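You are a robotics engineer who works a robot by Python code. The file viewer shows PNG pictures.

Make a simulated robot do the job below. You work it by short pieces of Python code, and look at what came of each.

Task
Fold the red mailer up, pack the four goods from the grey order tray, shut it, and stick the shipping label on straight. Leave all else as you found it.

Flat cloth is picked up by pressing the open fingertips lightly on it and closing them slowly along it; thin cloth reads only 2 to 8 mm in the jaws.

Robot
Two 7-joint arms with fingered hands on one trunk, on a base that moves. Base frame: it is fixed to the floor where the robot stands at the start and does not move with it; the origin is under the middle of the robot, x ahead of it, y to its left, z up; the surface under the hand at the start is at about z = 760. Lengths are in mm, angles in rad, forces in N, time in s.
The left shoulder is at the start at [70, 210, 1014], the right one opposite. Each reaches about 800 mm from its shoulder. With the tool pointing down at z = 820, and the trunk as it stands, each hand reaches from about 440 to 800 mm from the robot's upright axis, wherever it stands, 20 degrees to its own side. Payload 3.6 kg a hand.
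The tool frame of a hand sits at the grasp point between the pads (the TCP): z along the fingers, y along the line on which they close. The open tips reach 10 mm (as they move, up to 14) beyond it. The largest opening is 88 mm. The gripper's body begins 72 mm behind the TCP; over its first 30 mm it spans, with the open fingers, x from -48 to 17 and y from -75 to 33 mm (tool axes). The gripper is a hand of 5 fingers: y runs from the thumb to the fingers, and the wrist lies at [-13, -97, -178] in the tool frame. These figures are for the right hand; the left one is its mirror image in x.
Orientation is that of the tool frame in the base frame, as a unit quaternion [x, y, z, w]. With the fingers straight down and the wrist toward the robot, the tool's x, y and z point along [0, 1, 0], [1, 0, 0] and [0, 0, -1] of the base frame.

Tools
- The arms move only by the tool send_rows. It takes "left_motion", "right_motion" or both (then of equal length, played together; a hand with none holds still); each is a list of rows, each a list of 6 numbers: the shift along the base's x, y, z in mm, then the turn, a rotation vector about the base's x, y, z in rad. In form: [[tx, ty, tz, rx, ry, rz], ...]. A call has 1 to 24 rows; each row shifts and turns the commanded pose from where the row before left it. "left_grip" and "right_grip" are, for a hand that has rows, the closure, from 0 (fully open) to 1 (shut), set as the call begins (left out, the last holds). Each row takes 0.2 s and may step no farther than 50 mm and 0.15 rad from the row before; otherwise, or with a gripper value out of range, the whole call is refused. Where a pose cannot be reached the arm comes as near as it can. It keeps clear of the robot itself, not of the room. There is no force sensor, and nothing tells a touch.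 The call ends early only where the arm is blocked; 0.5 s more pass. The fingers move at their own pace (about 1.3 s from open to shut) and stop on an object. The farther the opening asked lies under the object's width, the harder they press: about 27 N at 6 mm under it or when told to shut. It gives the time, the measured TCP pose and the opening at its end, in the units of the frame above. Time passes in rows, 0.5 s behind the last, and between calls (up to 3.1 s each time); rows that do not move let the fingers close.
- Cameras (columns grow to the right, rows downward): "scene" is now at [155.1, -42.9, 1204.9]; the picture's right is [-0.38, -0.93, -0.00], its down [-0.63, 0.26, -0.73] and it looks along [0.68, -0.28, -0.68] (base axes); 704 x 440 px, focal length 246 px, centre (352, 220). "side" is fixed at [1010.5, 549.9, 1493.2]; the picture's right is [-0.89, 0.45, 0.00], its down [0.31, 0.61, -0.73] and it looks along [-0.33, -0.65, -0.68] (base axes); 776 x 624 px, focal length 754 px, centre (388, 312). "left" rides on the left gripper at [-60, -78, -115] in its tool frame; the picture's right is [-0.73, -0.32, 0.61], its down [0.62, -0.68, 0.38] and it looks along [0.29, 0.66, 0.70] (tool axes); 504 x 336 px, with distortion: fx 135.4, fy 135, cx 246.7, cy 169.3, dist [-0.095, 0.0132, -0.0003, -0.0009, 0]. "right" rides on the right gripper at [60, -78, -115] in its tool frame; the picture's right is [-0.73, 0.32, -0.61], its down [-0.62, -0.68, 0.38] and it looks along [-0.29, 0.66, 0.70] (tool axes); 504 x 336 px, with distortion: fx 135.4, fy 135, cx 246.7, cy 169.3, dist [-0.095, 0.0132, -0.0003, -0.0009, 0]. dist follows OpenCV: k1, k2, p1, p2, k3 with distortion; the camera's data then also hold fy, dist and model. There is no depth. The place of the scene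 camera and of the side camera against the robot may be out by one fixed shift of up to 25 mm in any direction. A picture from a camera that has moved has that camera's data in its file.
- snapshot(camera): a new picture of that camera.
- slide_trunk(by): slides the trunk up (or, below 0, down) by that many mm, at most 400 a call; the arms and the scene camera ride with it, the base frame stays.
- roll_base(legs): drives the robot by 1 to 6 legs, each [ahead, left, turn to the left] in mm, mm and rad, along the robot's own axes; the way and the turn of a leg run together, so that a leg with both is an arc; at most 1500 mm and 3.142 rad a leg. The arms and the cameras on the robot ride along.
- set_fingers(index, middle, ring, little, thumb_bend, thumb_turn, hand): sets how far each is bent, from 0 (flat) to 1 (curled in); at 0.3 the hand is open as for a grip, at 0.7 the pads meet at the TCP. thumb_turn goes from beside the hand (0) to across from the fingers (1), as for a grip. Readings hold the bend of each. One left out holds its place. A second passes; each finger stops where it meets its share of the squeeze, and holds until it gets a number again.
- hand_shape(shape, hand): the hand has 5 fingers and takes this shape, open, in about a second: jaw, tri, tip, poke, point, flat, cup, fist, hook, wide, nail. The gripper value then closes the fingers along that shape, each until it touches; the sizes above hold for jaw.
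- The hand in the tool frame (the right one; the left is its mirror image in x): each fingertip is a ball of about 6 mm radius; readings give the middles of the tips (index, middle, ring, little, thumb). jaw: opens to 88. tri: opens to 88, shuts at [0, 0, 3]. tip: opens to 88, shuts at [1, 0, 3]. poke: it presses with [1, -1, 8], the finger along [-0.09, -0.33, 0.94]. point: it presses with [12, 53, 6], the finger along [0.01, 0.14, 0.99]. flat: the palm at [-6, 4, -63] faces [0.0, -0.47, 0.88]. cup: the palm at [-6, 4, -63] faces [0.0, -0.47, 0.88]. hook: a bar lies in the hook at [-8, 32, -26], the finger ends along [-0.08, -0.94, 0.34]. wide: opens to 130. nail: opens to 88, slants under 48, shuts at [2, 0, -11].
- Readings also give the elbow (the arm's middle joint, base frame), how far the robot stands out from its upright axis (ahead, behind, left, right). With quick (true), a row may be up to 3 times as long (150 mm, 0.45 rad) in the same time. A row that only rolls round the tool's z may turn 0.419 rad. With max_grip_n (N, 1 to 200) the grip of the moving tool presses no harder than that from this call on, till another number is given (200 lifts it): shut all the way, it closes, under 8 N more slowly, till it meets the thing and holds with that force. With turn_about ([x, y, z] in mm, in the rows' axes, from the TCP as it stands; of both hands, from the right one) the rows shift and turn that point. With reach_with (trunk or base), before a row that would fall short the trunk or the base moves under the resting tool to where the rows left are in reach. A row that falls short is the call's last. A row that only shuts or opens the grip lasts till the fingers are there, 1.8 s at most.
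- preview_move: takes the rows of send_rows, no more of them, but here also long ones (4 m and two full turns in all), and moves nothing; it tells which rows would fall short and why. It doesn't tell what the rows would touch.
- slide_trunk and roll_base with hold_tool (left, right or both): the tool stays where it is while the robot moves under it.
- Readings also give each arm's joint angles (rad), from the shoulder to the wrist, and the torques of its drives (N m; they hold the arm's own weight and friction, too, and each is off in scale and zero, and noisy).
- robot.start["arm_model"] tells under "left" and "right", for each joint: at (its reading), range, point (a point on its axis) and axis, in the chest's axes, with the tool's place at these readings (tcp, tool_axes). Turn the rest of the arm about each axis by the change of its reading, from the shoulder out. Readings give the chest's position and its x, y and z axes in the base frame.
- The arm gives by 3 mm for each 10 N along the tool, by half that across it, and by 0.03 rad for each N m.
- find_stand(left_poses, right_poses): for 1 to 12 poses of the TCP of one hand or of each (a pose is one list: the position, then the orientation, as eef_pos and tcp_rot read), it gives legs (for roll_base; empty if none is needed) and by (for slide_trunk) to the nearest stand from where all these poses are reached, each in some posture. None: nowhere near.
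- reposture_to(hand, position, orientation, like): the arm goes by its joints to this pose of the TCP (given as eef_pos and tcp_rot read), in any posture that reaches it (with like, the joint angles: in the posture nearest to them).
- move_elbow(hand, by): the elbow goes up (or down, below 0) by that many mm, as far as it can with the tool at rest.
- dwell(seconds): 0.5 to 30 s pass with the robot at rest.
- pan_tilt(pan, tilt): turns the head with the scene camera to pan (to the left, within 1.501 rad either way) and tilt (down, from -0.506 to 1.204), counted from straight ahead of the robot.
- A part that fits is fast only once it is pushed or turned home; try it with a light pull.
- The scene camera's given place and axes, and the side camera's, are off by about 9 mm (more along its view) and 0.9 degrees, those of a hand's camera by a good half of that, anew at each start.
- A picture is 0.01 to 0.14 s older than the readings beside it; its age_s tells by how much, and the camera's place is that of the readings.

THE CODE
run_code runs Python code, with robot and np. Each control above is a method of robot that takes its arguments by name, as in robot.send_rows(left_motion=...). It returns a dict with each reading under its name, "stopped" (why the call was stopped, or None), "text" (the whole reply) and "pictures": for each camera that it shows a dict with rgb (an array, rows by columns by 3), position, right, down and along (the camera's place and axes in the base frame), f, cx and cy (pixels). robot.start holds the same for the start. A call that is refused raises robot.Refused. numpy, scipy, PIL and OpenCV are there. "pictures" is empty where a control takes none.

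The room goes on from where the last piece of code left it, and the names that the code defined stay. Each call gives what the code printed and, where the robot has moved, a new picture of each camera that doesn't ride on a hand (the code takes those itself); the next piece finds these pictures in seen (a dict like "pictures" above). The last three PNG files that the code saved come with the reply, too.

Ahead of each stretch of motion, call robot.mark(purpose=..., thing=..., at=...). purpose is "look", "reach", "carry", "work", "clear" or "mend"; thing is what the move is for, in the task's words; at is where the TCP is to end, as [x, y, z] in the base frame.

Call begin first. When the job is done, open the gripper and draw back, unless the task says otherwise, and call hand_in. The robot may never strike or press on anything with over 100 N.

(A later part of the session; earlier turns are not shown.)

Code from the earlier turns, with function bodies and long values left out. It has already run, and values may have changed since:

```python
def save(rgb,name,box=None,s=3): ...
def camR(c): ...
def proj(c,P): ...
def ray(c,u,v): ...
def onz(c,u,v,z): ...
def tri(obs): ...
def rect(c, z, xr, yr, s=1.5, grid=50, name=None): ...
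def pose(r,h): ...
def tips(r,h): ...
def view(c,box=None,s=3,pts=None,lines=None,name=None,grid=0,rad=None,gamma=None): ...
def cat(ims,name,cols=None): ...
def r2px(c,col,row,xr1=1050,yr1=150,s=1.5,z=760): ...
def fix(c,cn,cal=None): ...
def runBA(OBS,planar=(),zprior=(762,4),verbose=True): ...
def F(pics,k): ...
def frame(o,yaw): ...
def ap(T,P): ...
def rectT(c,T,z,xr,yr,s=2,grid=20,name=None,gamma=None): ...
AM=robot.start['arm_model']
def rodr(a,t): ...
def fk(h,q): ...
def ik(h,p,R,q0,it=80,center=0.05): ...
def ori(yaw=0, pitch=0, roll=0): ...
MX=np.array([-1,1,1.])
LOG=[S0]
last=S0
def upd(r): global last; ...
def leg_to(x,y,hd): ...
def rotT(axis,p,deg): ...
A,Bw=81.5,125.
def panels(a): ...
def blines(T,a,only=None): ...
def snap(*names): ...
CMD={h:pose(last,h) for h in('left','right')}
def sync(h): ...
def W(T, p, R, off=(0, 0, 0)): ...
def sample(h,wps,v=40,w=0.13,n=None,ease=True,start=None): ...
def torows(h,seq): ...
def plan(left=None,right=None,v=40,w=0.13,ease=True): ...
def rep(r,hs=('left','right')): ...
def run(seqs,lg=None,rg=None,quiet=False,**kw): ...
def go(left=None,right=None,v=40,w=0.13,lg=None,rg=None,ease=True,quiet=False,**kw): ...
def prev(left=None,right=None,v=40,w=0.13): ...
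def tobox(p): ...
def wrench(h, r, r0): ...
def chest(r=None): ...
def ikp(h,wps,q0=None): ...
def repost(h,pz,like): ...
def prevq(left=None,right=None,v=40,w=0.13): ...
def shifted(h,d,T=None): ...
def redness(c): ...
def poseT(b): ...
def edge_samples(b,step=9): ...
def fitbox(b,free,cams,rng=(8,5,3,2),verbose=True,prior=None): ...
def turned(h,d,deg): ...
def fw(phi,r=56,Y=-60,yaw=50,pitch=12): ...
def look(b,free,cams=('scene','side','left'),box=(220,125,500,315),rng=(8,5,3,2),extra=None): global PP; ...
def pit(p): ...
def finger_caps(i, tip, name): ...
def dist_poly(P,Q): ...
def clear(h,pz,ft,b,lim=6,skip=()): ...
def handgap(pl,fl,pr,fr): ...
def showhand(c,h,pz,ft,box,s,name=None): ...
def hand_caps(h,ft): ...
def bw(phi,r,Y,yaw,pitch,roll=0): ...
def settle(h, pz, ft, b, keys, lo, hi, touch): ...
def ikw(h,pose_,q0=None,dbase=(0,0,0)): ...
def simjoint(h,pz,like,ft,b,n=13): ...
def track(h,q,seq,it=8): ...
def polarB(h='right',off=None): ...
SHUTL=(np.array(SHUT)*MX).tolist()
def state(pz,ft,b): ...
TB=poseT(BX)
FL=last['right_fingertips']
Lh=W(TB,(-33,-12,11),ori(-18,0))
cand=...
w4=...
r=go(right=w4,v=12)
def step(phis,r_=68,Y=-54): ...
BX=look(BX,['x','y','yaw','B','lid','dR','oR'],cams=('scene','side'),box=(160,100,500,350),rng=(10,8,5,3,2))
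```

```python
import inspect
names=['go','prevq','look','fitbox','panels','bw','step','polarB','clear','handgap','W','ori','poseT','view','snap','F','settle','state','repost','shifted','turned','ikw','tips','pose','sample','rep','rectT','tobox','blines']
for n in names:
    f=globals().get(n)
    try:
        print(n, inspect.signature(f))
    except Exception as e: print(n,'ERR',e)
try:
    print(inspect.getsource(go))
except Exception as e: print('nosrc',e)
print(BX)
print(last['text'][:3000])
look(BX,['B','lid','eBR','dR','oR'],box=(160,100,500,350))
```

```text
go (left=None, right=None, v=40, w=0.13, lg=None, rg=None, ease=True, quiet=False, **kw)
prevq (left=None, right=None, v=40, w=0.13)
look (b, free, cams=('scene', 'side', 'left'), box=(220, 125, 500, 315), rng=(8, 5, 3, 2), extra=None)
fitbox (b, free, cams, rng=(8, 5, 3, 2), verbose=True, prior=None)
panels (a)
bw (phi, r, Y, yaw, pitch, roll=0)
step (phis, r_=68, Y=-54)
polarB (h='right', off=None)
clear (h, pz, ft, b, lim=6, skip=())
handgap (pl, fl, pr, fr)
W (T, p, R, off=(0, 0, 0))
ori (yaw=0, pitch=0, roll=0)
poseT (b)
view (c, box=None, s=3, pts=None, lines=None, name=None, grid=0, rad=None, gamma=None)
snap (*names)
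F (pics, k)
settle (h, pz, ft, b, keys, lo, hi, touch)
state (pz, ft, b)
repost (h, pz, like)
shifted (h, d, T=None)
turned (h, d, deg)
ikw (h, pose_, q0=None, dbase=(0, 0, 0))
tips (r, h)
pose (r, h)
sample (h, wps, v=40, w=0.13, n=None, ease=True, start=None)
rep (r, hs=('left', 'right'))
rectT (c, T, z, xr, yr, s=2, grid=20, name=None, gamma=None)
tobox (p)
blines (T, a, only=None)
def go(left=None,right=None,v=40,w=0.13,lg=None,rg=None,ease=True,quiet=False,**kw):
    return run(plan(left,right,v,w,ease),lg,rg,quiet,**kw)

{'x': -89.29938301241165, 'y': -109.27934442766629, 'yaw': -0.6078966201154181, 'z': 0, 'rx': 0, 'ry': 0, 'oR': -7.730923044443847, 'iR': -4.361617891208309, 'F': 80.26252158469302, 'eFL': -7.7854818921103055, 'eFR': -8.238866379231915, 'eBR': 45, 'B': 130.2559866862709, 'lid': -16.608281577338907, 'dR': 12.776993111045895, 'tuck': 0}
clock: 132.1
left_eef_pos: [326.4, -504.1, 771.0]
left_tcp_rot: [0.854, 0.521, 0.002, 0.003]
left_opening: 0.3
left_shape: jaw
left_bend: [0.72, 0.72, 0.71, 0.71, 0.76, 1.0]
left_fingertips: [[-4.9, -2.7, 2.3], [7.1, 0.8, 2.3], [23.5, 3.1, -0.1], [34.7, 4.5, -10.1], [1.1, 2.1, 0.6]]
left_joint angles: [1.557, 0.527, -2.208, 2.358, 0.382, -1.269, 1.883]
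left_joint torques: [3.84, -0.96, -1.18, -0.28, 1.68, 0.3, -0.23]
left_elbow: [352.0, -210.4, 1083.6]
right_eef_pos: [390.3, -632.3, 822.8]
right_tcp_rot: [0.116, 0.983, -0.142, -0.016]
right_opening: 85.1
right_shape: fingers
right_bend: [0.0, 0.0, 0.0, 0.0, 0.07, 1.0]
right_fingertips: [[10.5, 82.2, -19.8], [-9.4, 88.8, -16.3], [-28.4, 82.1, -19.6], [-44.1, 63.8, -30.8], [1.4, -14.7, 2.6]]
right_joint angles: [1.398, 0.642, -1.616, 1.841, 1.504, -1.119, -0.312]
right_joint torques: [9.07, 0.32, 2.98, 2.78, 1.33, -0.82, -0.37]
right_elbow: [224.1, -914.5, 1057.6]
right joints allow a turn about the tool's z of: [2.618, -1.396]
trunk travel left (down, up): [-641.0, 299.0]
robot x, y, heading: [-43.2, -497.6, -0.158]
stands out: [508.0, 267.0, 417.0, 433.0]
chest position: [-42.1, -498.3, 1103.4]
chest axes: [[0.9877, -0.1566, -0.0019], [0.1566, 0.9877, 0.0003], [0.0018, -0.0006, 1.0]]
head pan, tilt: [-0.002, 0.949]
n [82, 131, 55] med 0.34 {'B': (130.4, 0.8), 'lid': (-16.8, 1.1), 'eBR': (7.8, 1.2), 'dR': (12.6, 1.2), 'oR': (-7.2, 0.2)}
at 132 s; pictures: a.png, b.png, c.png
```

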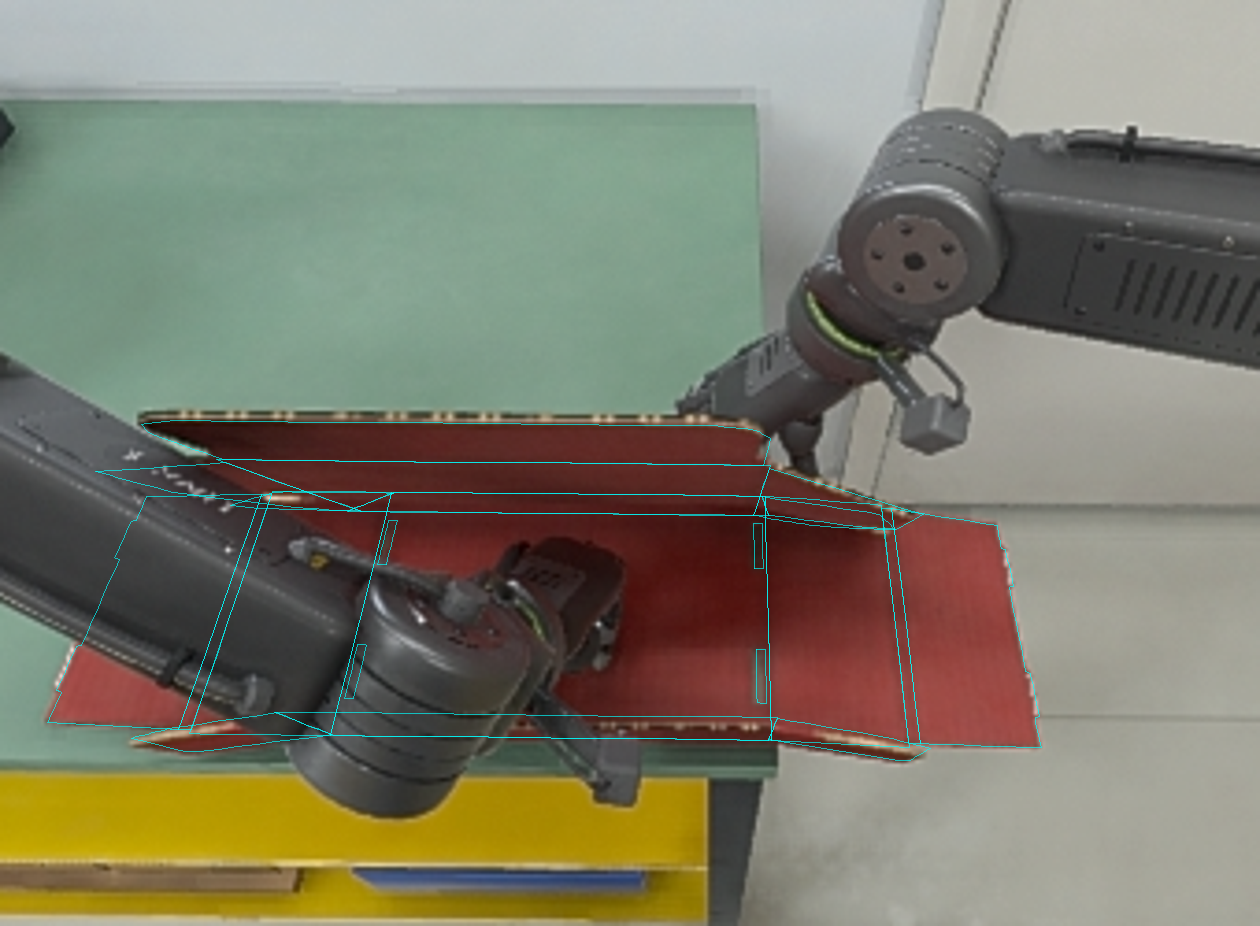

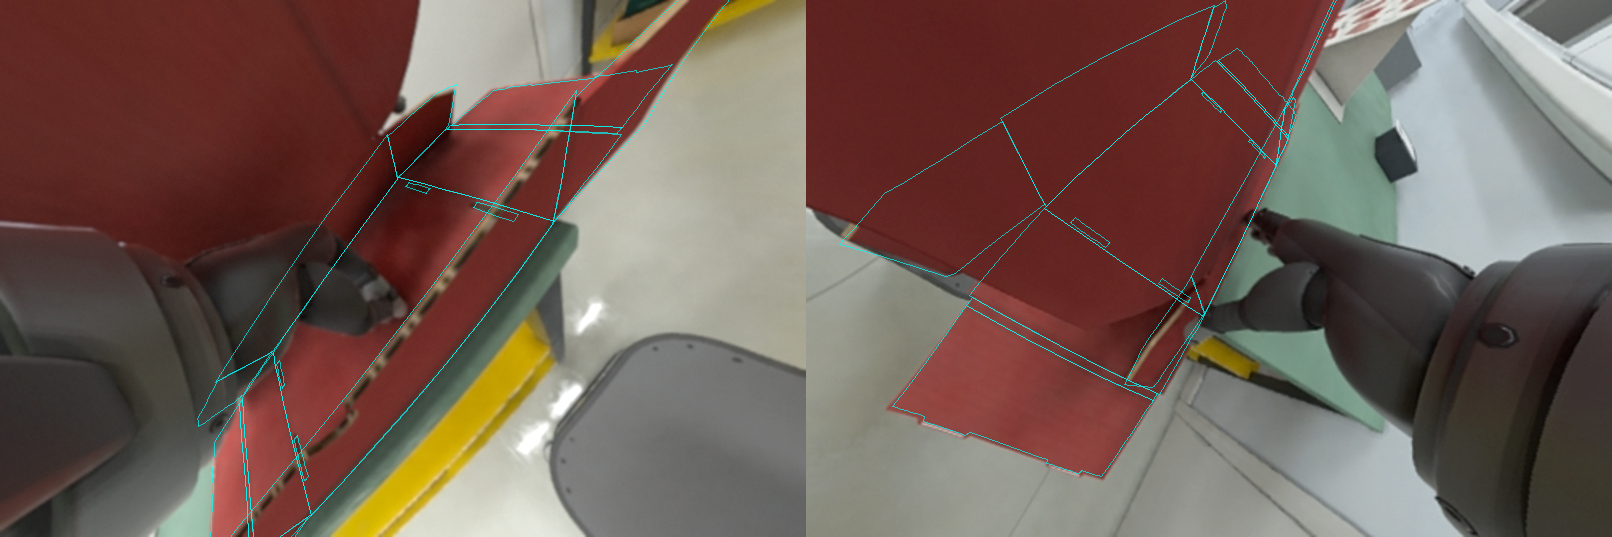

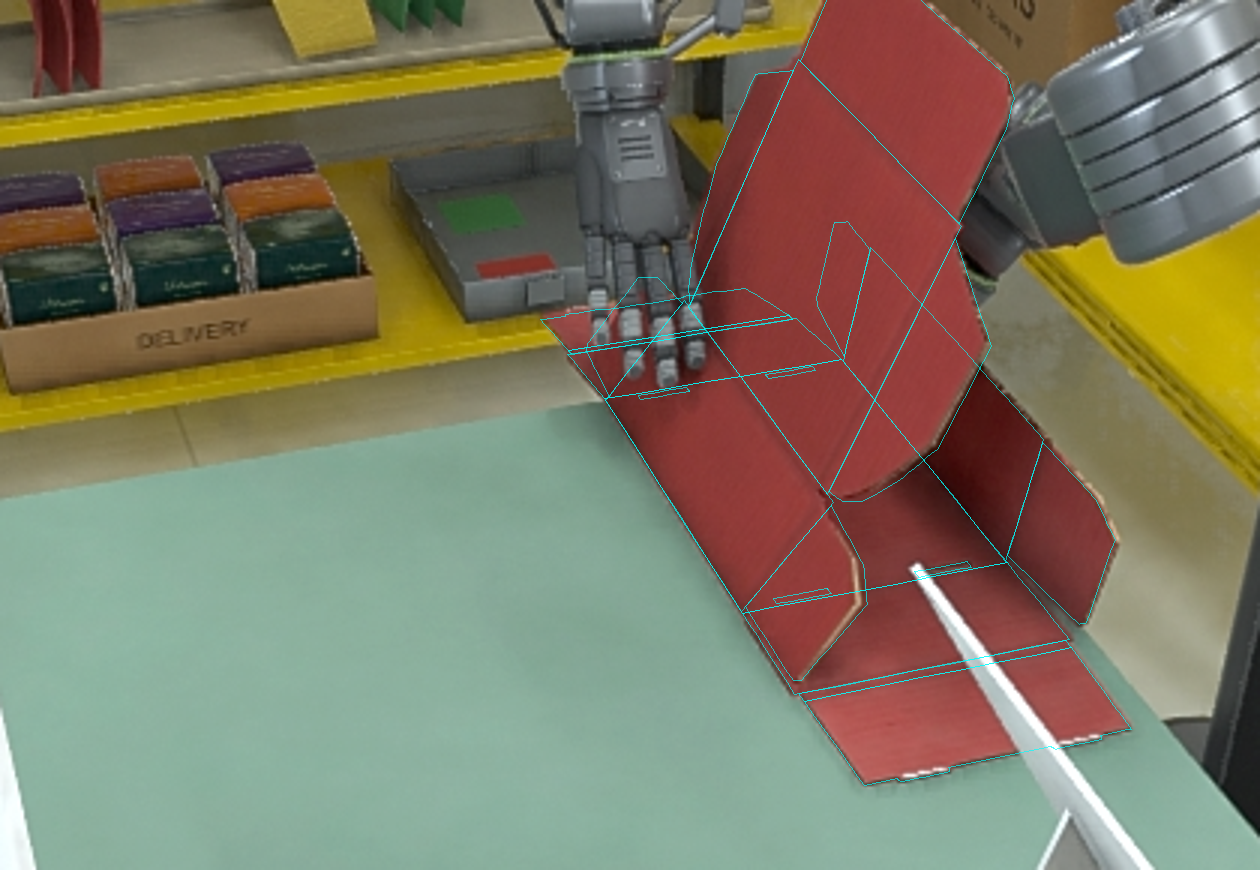

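```python
for k in ['JAW','JAWL','SHUT','SHUTL','FL','PNT','IT','MX','QN']: print(k,np.array(globals()[k]).tolist())
print(polarB())
```

```text
JAW [[5, 49, 2], [-9, 50, 3], [-23, 50, 0], [-36, 48, -16], [0, -50, 1]]
JAWL [[-5.0, 49.0, 2.0], [9.0, 50.0, 3.0], [23.0, 50.0, 0.0], [36.0, 48.0, -16.0], [-0.0, -50.0, 1.0]]
SHUT [[5, 6, 3], [-9, 6, 3], [-23, 6, 0], [-36, 8, -10], [0, -7, 3]]
SHUTL [[-5.0, 6.0, 3.0], [9.0, 6.0, 3.0], [23.0, 6.0, 0.0], [36.0, 8.0, -10.0], [-0.0, -7.0, 3.0]]
FL [[10.3, 81.1, -21.8], [-9.4, 88.8, -16.3], [-28.4, 82.1, -19.6], [-44.1, 63.8, -30.8], [2.2, -16.2, 3.5]]
PNT [[9.6, 82.1, -21.2], [-8.4, -6.5, -47.5], [-21.2, -7.5, -53.4], [-37.4, -9.6, -55.3], [3.9, 5.9, -4.5]]
IT [10.3, 81.1, -21.8]
MX [-1.0, 1.0, 1.0]
QN [0.8, 0.9, -1.2, 1.6, 1.3, -0.9, -0.3]
{'phi': np.float64(123.99999999999997), 'r': np.float64(67.99999999999999), 'Y': np.float64(-54.00000000000006), 'yaw': np.float64(87.0), 'pitch': np.float64(-16.666666666666664)}
at 132 s; pictures: none, as the robot has not moved
```

```python
BX.update(eBR=8,oR=-7.3)
robot.mark(purpose='work',thing='back wall of the red mailer',at=[float(x) for x in bw(135,68,-54,87,-20)[0]])
step([130,135])
rep(last,['left'])
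BX=look(dict(BX,B=138,lid=-27),['x','y','yaw','B','lid','eBR','dR','oR'],box=(160,100,500,350))
```

```text
right tcp(box) [  42.01 -141.26   59.59] err [ 2.68 -3.2   3.89] rot err [ 0.02 -0.01 -0.03] open 89.4 q [1.408, 0.627, -1.637, 1.868, 1.471, -1.154, -0.253] tau [7.4, -2.51, 2.67, 4.05, 1.77, 0.21, -0.37]
[[ 40.47 -52.51  55.2 ]
 [ 58.5  -53.05  45.92]] [0.0, 0.0, 0.0, 0.0, 0.07, 1.0]
left tcp(box) [-32.58 -21.71  11.79] err [ 0.42 -1.71  8.79] rot err [-0.   -0.01 -0.  ] open 0.3 q [1.557, 0.527, -2.21, 2.358, 0.382, -1.269, 1.883] tau [4.98, -1.07, -0.21, -0.23, 1.4, 0.48, -0.15]
n [86, 136, 54] med 0.36 {'x': (-89.5, 0.2), 'y': (-109.1, 0.7), 'yaw': (-0.7, 0.1), 'B': (136.0, 0.9), 'lid': (-24.4, 1.2), 'eBR': (2.8, 1.1), 'dR': (13.4, 1.2), 'oR': (-3.4, 0.3)}
at 133 s; pictures: scene, side, a.png, b.png, c.png
```

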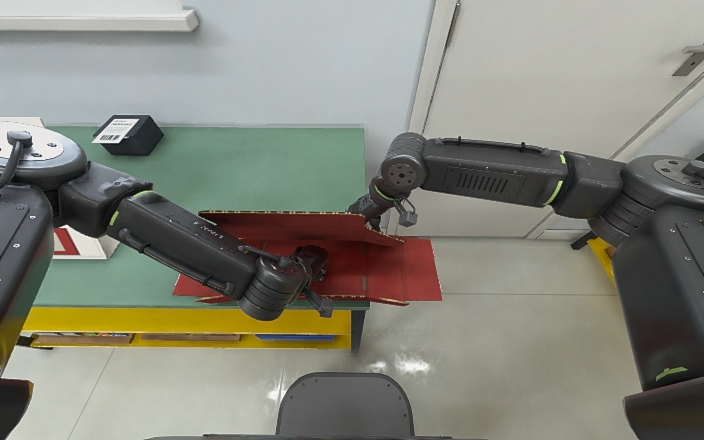

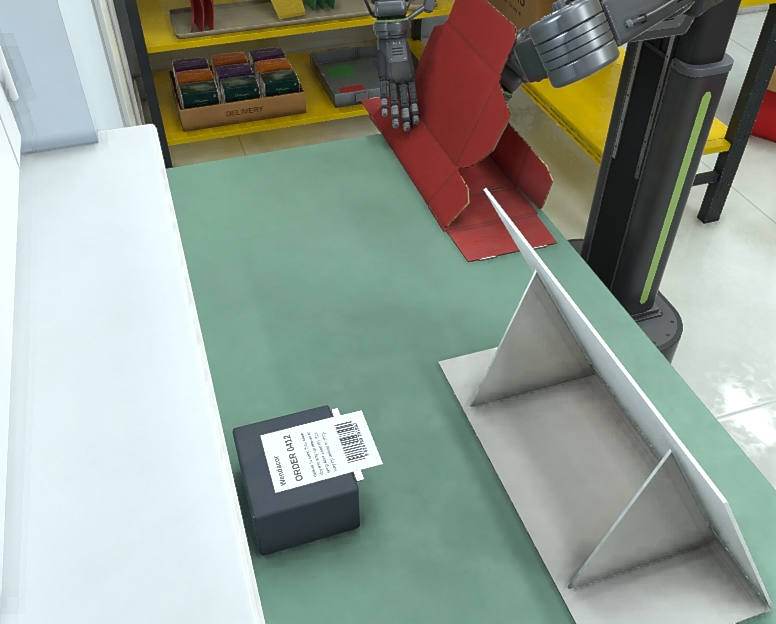

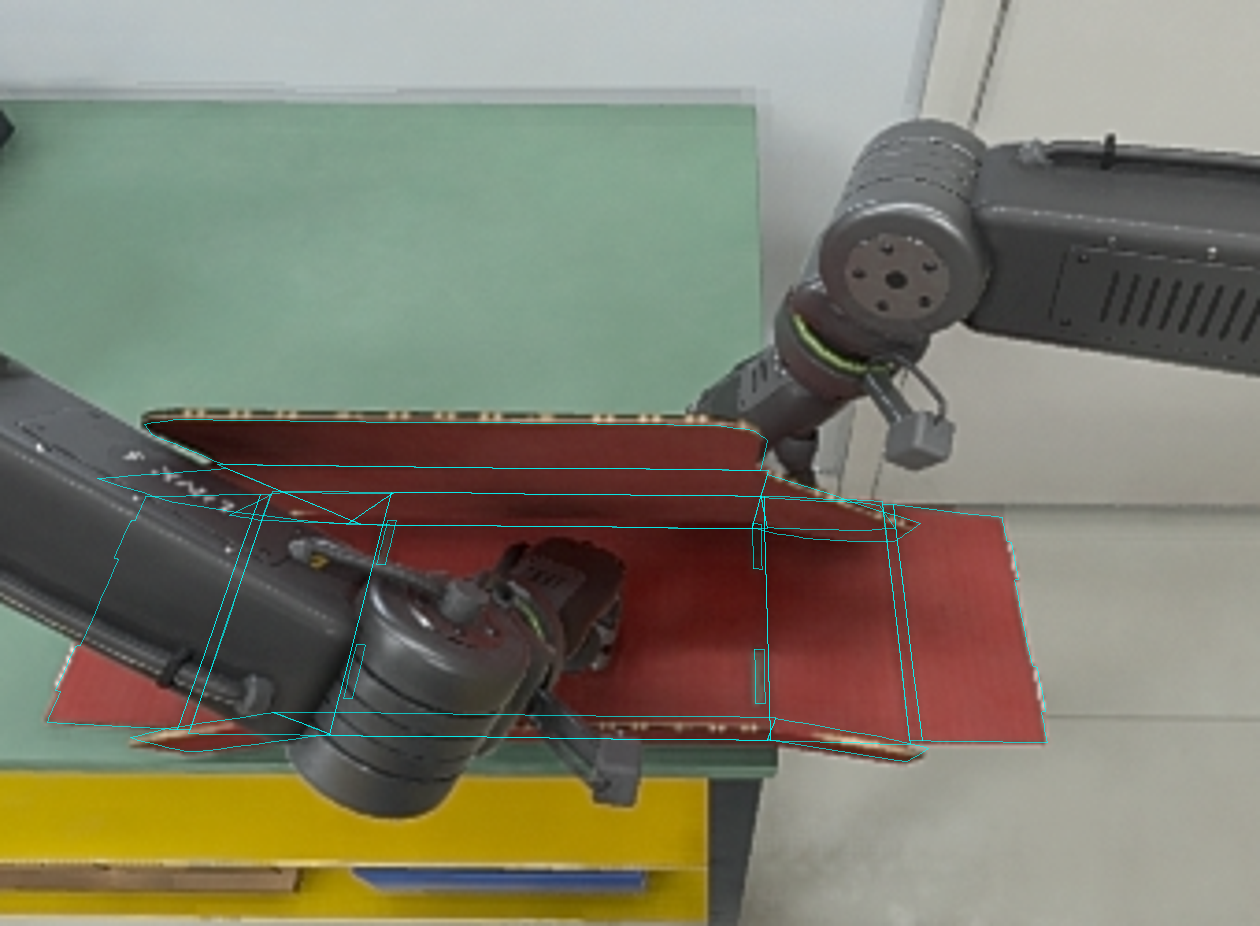

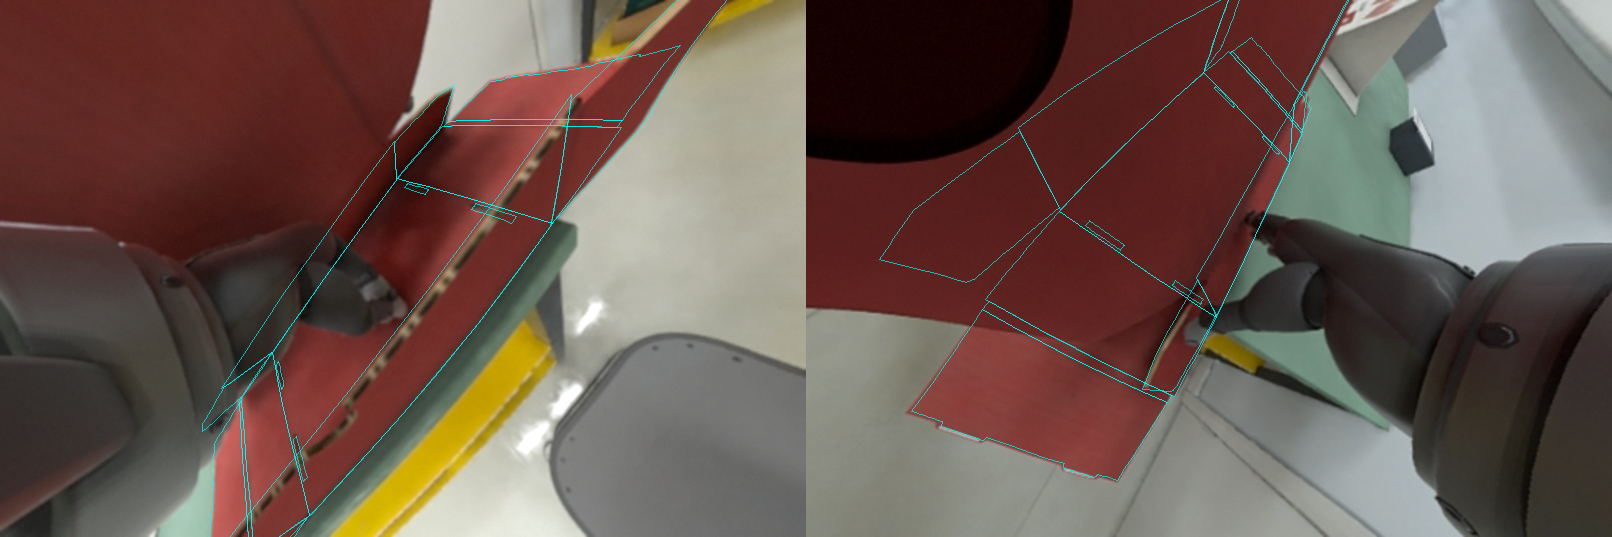

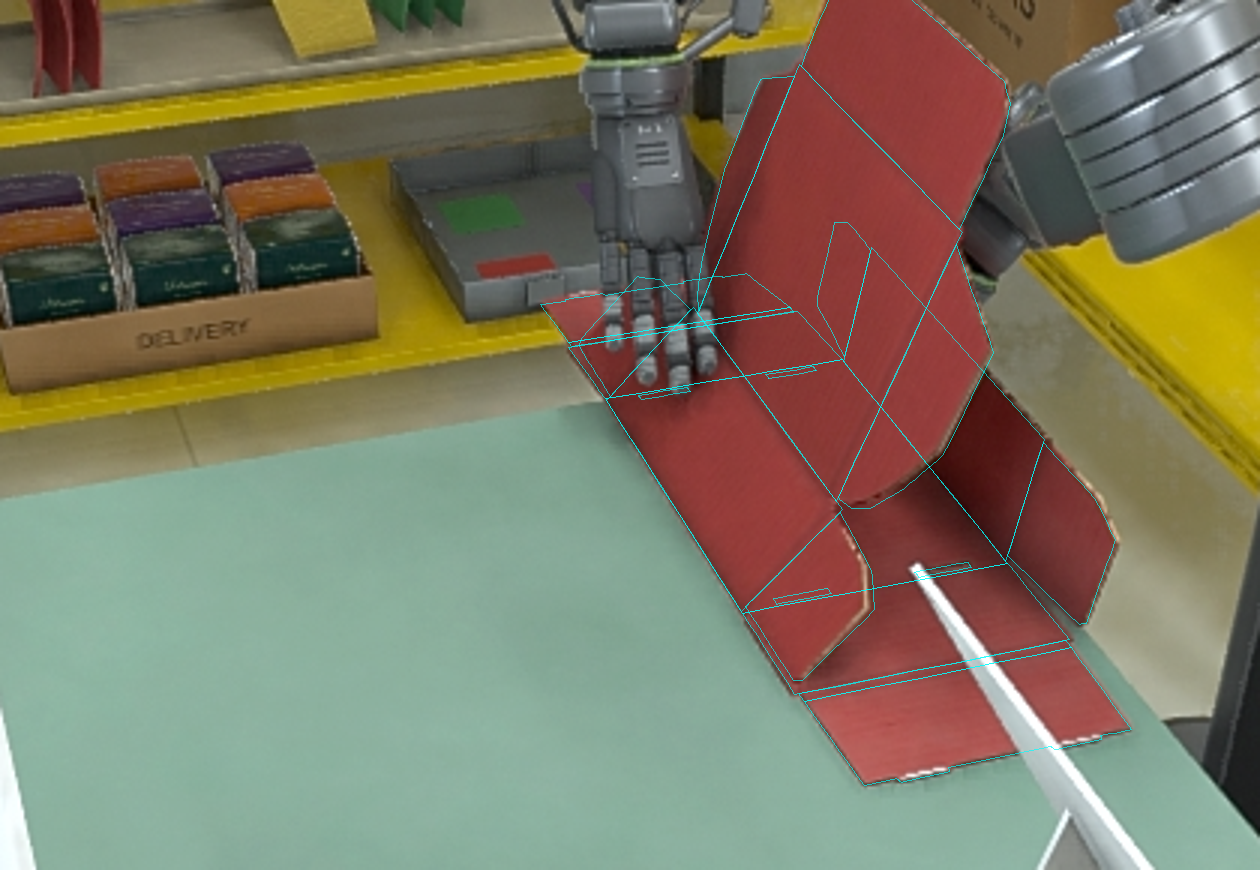

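```python
TB=poseT(BX)
def pT(a,k):
    g=lambda k:a.get(k,0)
    Tf=rotT((0,1,0),(-A,0,0),g('F')); Tb=rotT((0,-1,0),(A,0,0),g('B')); Tl=Tb@rotT((0,-1,0),(161,0,0),g('lid'))
    if k=='F': return Tf
    if k=='B': return Tb
    if k=='lid': return Tl
    if k=='tuck': return Tl@rotT((0,-1,0),(321,0,0),g('tuck'))
    s=1 if k[-1]=='L' else -1; n=k[-1]
    if k[:2]=='eF': return Tf@rotT((s,0,0),(0,s*123,0),g(k))
    if k[:2]=='eB': return Tb@rotT((s,0,0),(0,s*123,0),g(k))
    if k[0]=='d': return Tl@rotT((s,0,0),(0,s*114,0),g(k))
    To=rotT((s,0,0),(0,s*Bw,0),g('o'+n)); Ts=To@rotT((s,0,0),(0,s*205,0),g('s'+n))
    return {'o':To,'s':Ts,'i':Ts@rotT((s,0,0),(0,s*212,0),g('i'+n))}[k[0]]
def earpt(b,k,e,h=40,r=58,z=-7.5):
    sx=1 if k[1]=='B' else -1; sy=1 if k[2]=='L' else -1
    return ap(pT(dict(b,**{k:e}),k),(sx*(A+h),sy*(123+r),z))
FLa=np.array(FL,float)
def earpose(b,k,e,yaw,pitch,f=0,h=40,r=58,z=-7.5,roll=0):
    off=FLa[f]*(1 if k[2]=='R' else MX)
    return W(TB,earpt(b,k,e,h,r,z),ori(yaw,pitch,roll),off)
b0=dict(BX,B=71,lid=-3,eBR=20,oR=-4)
# history of thumb readings
for r in LOG[-25:]:
    if 'right_bend' in r: print(r['clock'],r['right_shape'],r['right_bend'],r['right_fingertips'][4])
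print('retreat')
ret=[bw(120,68,-54,87,-16),bw(100,68,-54,87,-10),bw(80,69,-56,87,-6),bw(62,68,-75,87,-4),bw(56,60,-130,87,-2)]
for pz,B_ in zip(ret,[127,107,87,71,71]): print(np.round(tobox(pz[0])),clear('right',pz,FL,dict(b0,B=B_,lid=-3 if B_<110 else -14),lim=15))
print('back ear')
EB=[(-10,87,0,0,55),(20,87,0,0,58),(50,80,0,0,60),(80,70,0,0,64),(110,55,0,0,68),(140,40,0,0,68),(160,30,0,0,68)]
wp=[]
for e,yw,pt,f,r_ in EB:
    pz=earpose(b0,'eBR',e,yw,pt,f,r=r_); wp.append(pz)
    th,k,n=settle('right',pz,FL,b0,'eBR',-20,178,['eBR'])
    print(e,'->',th,n,np.round(tobox(pz[0])),clear('right',pz,FL,dict(b0,eBR=th),lim=15,skip=('eBR',)),handgap(CMD['left'],SHUTL,pz,FL))
ikp('right',ret+wp,last['right_joint angles'])
```

```text
50.3 flat [0.0, 0.0, 0.0, 0.0, 0.32, 0.0] [34.3, 46.8, -38.3]
55.6 flat [0.0, 0.0, 0.0, 0.0, 0.32, 0.0] [34.3, 46.8, -38.3]
58.4 flat [0.0, 0.0, 0.0, 0.0, 0.32, 0.0] [34.3, 46.8, -38.3]
59.9 fingers [0.0, 0.16, 0.16, 0.24, 0.82, 0.17] [39.4, 38.9, -38.4]
67.6 fingers [0.0, 0.92, 0.89, 0.95, 0.79, 0.88] [14.7, 4.6, -5.1]
71.8 fingers [0.0, 1.0, 1.0, 1.0, 0.78, 0.98] [3.9, 5.9, -4.5]
74.4 fingers [0.0, 1.0, 1.0, 1.0, 0.78, 0.98] [3.9, 5.9, -4.5]
76.6 fingers [0.0, 1.0, 1.0, 1.0, 0.78, 0.98] [3.9, 5.9, -4.5]
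80.4 fingers [0.0, 1.0, 1.0, 1.0, 0.78, 0.98] [3.9, 5.9, -4.5]
82.5 fingers [0.0, 1.0, 1.0, 1.0, 0.78, 0.98] [3.9, 5.9, -4.5]
86.8 fingers [0.0, 1.0, 1.0, 1.0, 0.78, 0.98] [3.9, 5.9, -4.5]
90.2 fingers [0.01, 1.0, 1.0, 1.0, 0.78, 0.98] [3.9, 5.9, -4.5]
94.6 fingers [0.11, 1.0, 1.0, 0.99, 0.78, 0.98] [3.9, 5.9, -4.5]
102.3 fingers [0.0, 0.89, 0.9, 0.93, 0.78, 0.98] [3.9, 5.9, -4.5]
105.4 fingers [0.0, 0.11, 0.15, 0.25, 0.83, 0.86] [1.4, 0.8, 0.6]
108.8 fingers [0.0, 0.0, 0.0, 0.01, 0.84, 0.84] [3.1, 1.5, 0.3]
111.6 fingers [0.0, 0.0, 0.0, 0.01, 0.37, 0.88] [-0.6, -18.2, 2.7]
118.6 fingers [0.0, 0.0, 0.0, 0.01, 0.05, 1.0] [0.7, -14.8, 3.1]
120.4 fingers [0.01, 0.0, 0.0, 0.0, 0.05, 1.0] [2.1, -16.1, 3.1]
123.1 fingers [0.0, 0.0, 0.0, 0.0, 0.06, 1.0] [2.9, -14.5, 2.5]
125.7 fingers [0.0, 0.0, 0.0, 0.0, 0.06, 1.0] [2.2, -16.2, 3.5]
127.8 fingers [0.0, 0.0, 0.0, 0.0, 0.07, 1.0] [2.8, -15.0, 2.9]
130.9 fingers [0.0, 0.0, 0.0, 0.0, 0.06, 1.0] [2.8, -15.0, 2.9]
132.1 fingers [0.0, 0.0, 0.0, 0.0, 0.07, 1.0] [1.4, -14.7, 2.6]
133.2 fingers [0.0, 0.0, 0.0, 0.0, 0.07, 1.0] [1.6, -15.4, 2.4]
retreat
[  53. -138.   60.] B:index 1 | lid:index 6 | eBR:thumb 14 | dR:cam 10
[  76. -138.   60.] B:index 1 | lid:index 3 | eBR:thumb 11 | dR:cam -7
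[  99. -139.   55.] B:index -1 | lid:index -9 | eBR:thumb 14 | dR:palm -10
[ 119. -158.   44.] B:index -3 | lid:index -9 | eBR:index 10 | dR:palm -17
[ 121. -212.   31.] B:index 10 | eBR:index 9 | dR:index 14
back ear
-10 -> 1.0 index [ 117. -257.   11.]  index-index 169
20 -> 21.0 index [  88. -262.   20.]  index-index 157
50 -> 51.0 index [  52. -249.   29.]  index-index 134
80 -> 80.0 index [  18. -221.   36.]  index-index 105
110 -> 114.0 middle [  -6. -179.   38.]  index-index 73
140 -> 150.0 middle [  -8. -136.   32.]  index-index 60
160 -> 175.0 ring [   1. -111.   26.] base:thumb 14 | B:ring 3 cam-cam 27
ep   0 er 0.00 mg 0.36 [ 1.46  0.63 -1.7   1.81  1.56 -1.05 -0.36] elbow [ -67. -440.  311.] wrist [  64. -183.  258.]
ep   0 er 0.00 mg 0.39 [ 1.37  0.66 -1.6   1.73  1.61 -1.02 -0.5 ] elbow [ -74. -446.  293.] wrist [  85. -203.  252.]
ep   0 er 0.00 mg 0.40 [ 1.31  0.64 -1.53  1.62  1.67 -1.01 -0.64] elbow [ -75. -443.  277.] wrist [ 108. -218.  242.]
ep   0 er 0.00 mg 0.39 [ 1.26  0.65 -1.47  1.52  1.72 -1.02 -0.78] elbow [ -80. -445.  266.] wrist [ 128. -243.  228.]
ep   0 er 0.00 mg 0.37 [ 1.18  0.77 -1.41  1.5   1.79 -1.04 -0.96] elbow [-105. -474.  257.] wrist [ 129. -303.  212.]
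ep   0 er 0.00 mg 0.36 [ 1.08  0.85 -1.33  1.46  1.85 -1.06 -1.12] elbow [-128. -493.  245.] wrist [ 124. -355.  188.]
ep   0 er 0.00 mg 0.38 [ 1.07  0.94 -1.33  1.61  1.83 -1.03 -1.06] elbow [-147. -513.  252.] wrist [  96. -359.  198.]
ep   0 er 0.00 mg 0.48 [ 1.    1.04 -1.29  1.85  1.68 -0.93 -0.77] elbow [-174. -533.  255.] wrist [  47. -347.  207.]
ep   0 er 0.00 mg 0.43 [ 0.95  1.08 -1.29  2.08  1.39 -0.85 -0.33] elbow [-187. -541.  253.] wrist [  -3. -317.  214.]
ep   0 er 0.00 mg 0.25 [ 0.94  1.02 -1.35  2.26  0.92 -0.91  0.33] elbow [-176. -529.  241.] wrist [ -52. -266.  216.]
ep   0 er 0.00 mg 0.22 [ 1.07  0.85 -1.55  2.3   0.6  -1.08  0.9 ] elbow [-132. -493.  238.] wrist [ -74. -208.  210.]
ep   0 er 0.00 mg 0.23 [ 1.21  0.7  -1.72  2.25  0.5  -1.18  1.23] elbow [ -95. -459.  251.] wrist [ -77. -171.  204.]
at 133 s; pictures: none, as the robot has not moved
```

```python
print('retreat')
ret=[bw(120,68,-54,87,-15,0),bw(100,68,-54,87,-7,6),bw(80,68,-58,87,0,15),bw(62,66,-72,87,3,20),bw(54,56,-135,87,2,15),earpose(b0,'eBR',-12,87,0,0,r=56,roll=8)]
for pz,B_ in zip(ret,[127,107,87,71,71,71]): print(np.round(tobox(pz[0])),clear('right',pz,FL,dict(b0,B=B_,lid=-3 if B_<110 else -14,eBR=10),lim=15))
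ikp('right',ret,last['right_joint angles'])
b1=dict(b0,eBR=85,F=81)
Lp=W(TB,(-15,30,3),ori(-18,0))
print('left',clear('left',Lp,SHUTL,dict(b1,B=90),lim=30)); ikp('left',[Lp],last['left_joint angles'])
print('front ear')
EF=[(-22,85,0,3,52),(10,85,0,3,52),(45,85,0,3,52),(75,88,0,2,52),(100,95,0,1,56),(130,105,0,1,48),(150,112,0,0,62),(165,115,0,0,62)]
wp=[]
for e,yw,pt,f,r_ in EF:
    pz=earpose(b1,'eFR',e,yw,pt,f,r=r_,h=42); wp.append(pz)
    th,k,n=settle('right',pz,FL,b1,'eFR',-30,178,['eFR'])
    print(e,'->',th,n,np.round(tobox(pz[0])),clear('right',pz,FL,dict(b1,eFR=th),lim=15,skip=('eFR',)),handgap(Lp,SHUTL,pz,FL))
ikp('right',wp,[0.95,1.08,-1.29,2.08,1.39,-0.85,-0.33])
print(AM['right']['range'])
```

```text
retreat
[  53. -138.   59.] B:index 1 | lid:index 6 | eBR:thumb 8 | dR:cam 9
[  74. -138.   54.] B:index 1 | lid:index 4 | eBR:thumb 3 | dR:cam 2
[  93. -139.   43.] B:index 1 | lid:index 1 | eBR:thumb 3 | dR:palm 0
[ 109. -152.   30.] B:index 1 | lid:index -1 | eBR:index 6 | dR:index -1
[ 114. -215.   19.] B:index 13 | eBR:index 11
[ 115. -258.    9.] 
ep   0 er 0.00 mg 0.37 [ 1.44  0.64 -1.69  1.81  1.56 -1.05 -0.37] elbow [ -69. -442.  307.] wrist [  64. -187.  256.]
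ep   0 er 0.00 mg 0.36 [ 1.33  0.64 -1.56  1.64  1.75 -1.05 -0.6 ] elbow [ -74. -443.  282.] wrist [ 103. -214.  240.]
ep   0 er 0.00 mg 0.28 [ 1.23  0.59 -1.47  1.39  1.96 -1.14 -0.81] elbow [ -72. -428.  257.] wrist [ 146. -239.  212.]
ep   0 er 0.00 mg 0.19 [ 1.2   0.54 -1.43  1.19  2.07 -1.22 -0.94] elbow [ -69. -414.  246.] wrist [ 174. -261.  188.]
ep   0 er 0.00 mg 0.20 [ 1.18  0.67 -1.43  1.23  2.05 -1.21 -1.07] elbow [ -89. -450.  250.] wrist [ 166. -321.  184.]
ep   0 er 0.00 mg 0.26 [ 1.15  0.78 -1.41  1.31  1.98 -1.16 -1.14] elbow [-110. -478.  251.] wrist [ 147. -356.  183.]
left base:thumb -8 | F:wrist 19 | bench:thumb -6
ep   0 er 0.00 mg 0.16 [ 1.03  0.88 -1.66  2.34  0.34 -1.25  1.33] elbow [-147.  357.  231.] wrist [-103.   72.  181.]
front ear
-22 -> -13.0 little [-164. -228.    7.]  cam-middle 150
10 -> 11.0 little [-136. -235.   11.]  cam-middle 149
45 -> 52.0 ring [-106. -225.   16.] F:middle 7 cam-middle 139
75 -> 79.0 middle [ -72. -225.   29.]  cam-index 137
100 -> 101.0 middle [ -34. -210.   34.] eBR:little 13 palm-middle 121
130 -> 132.0 index [ -33. -186.   32.]  palm-ring 99
150 -> 151.0 index [ -11. -144.   26.] eBR:palm -2 palm-ring 58
165 -> 166.0 index [ -21. -134.   23.] eBR:palm 6 | oR:thumb 14 palm-ring 51
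ep   2 er 0.00 mg 0.00 [ 0.48  1.37 -1.22  2.51  1.13 -0.72 -0.43] elbow [-279. -578.  271.] wrist [-157. -327.  183.]
ep   0 er 0.00 mg 0.06 [ 0.49  1.35 -1.12  2.45  1.26 -0.76 -0.52] elbow [-274. -576.  268.] wrist [-132. -333.  189.]
ep   0 er 0.00 mg 0.13 [ 0.59  1.26 -1.14  2.38  1.31 -0.83 -0.52] elbow [-253. -567.  252.] wrist [-102. -322.  193.]
ep   0 er 0.00 mg 0.23 [ 0.78  1.21 -1.21  2.28  1.48 -0.89 -0.63] elbow [-227. -559.  255.] wrist [ -62. -322.  207.]
ep   0 er 0.00 mg 0.40 [ 0.99  1.08 -1.35  2.12  1.63 -0.96 -0.79] elbow [-183. -539.  256.] wrist [ -13. -305.  212.]
ep   0 er 0.00 mg 0.42 [ 1.09  0.97 -1.46  2.05  1.71 -1.   -0.92] elbow [-152. -519.  257.] wrist [   4. -276.  210.]
ep   0 er 0.00 mg 0.39 [ 1.17  0.78 -1.53  1.9   1.77 -1.03 -1.01] elbow [-110. -478.  253.] wrist [  37. -230.  203.]
ep   0 er 0.00 mg 0.38 [ 1.18  0.76 -1.55  1.91  1.76 -1.03 -1.02] elbow [-104. -471.  252.] wrist [  31. -217.  201.]
[[-1.15  2.97]
 [-0.4   2.57]
 [-2.57  2.57]
 [ 0.03  2.51]
 [-2.86  2.86]
 [-1.41  1.41]
 [-3.    3.  ]]
at 133 s; pictures: none, as the robot has not moved
```

```python
EB=[(20,87,0,0,58,3),(50,80,0,0,60,0),(80,70,0,0,64,0),(110,55,0,0,68,0),(138,42,0,0,68,0)]
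wpB=[earpose(b0,'eBR',e,yw,pt,f,r=r_,roll=ro) for e,yw,pt,f,r_,ro in EB]
ret[-1]=earpose(b0,'eBR',-12,87,-2,0,r=56,h=44,roll=8)
print(prevq(right=ret+wpB,v=22,w=0.12))
robot.mark(purpose='reach',thing='right back ear of the red mailer',at=[float(x) for x in ret[-1][0]])
go(right=ret,v=22,w=0.12)
BX=look(dict(BX,B=71,lid=-5,eBR=10),['x','y','yaw','B','lid','eBR','dR','oR'],box=(160,100,500,350))
```

```text
21 rows: every row is in reach
right tcp(box) [ 115.43 -258.32   16.99] err [-1.61 -0.01  1.77] rot err [-0.    0.    0.01] open 84.3 q [1.173, 0.785, -1.421, 1.344, 1.946, -1.173, -1.101] tau [12.52, 3.38, 5.26, 0.7, 0.43, 0.15, 0.04]
n [167, 110, 119] med 0.34 {'x': (-90.2, 0.3), 'y': (-108.3, 0.4), 'yaw': (-0.7, 0.1), 'B': (52.9, 0.6), 'lid': (-6.5, 0.7), 'eBR': (17.1, 2.0), 'dR': (13.4, 1.0), 'oR': (-0.5, 0.2)}
at 136 s; pictures: scene, side, a.png, b.png, c.png
```

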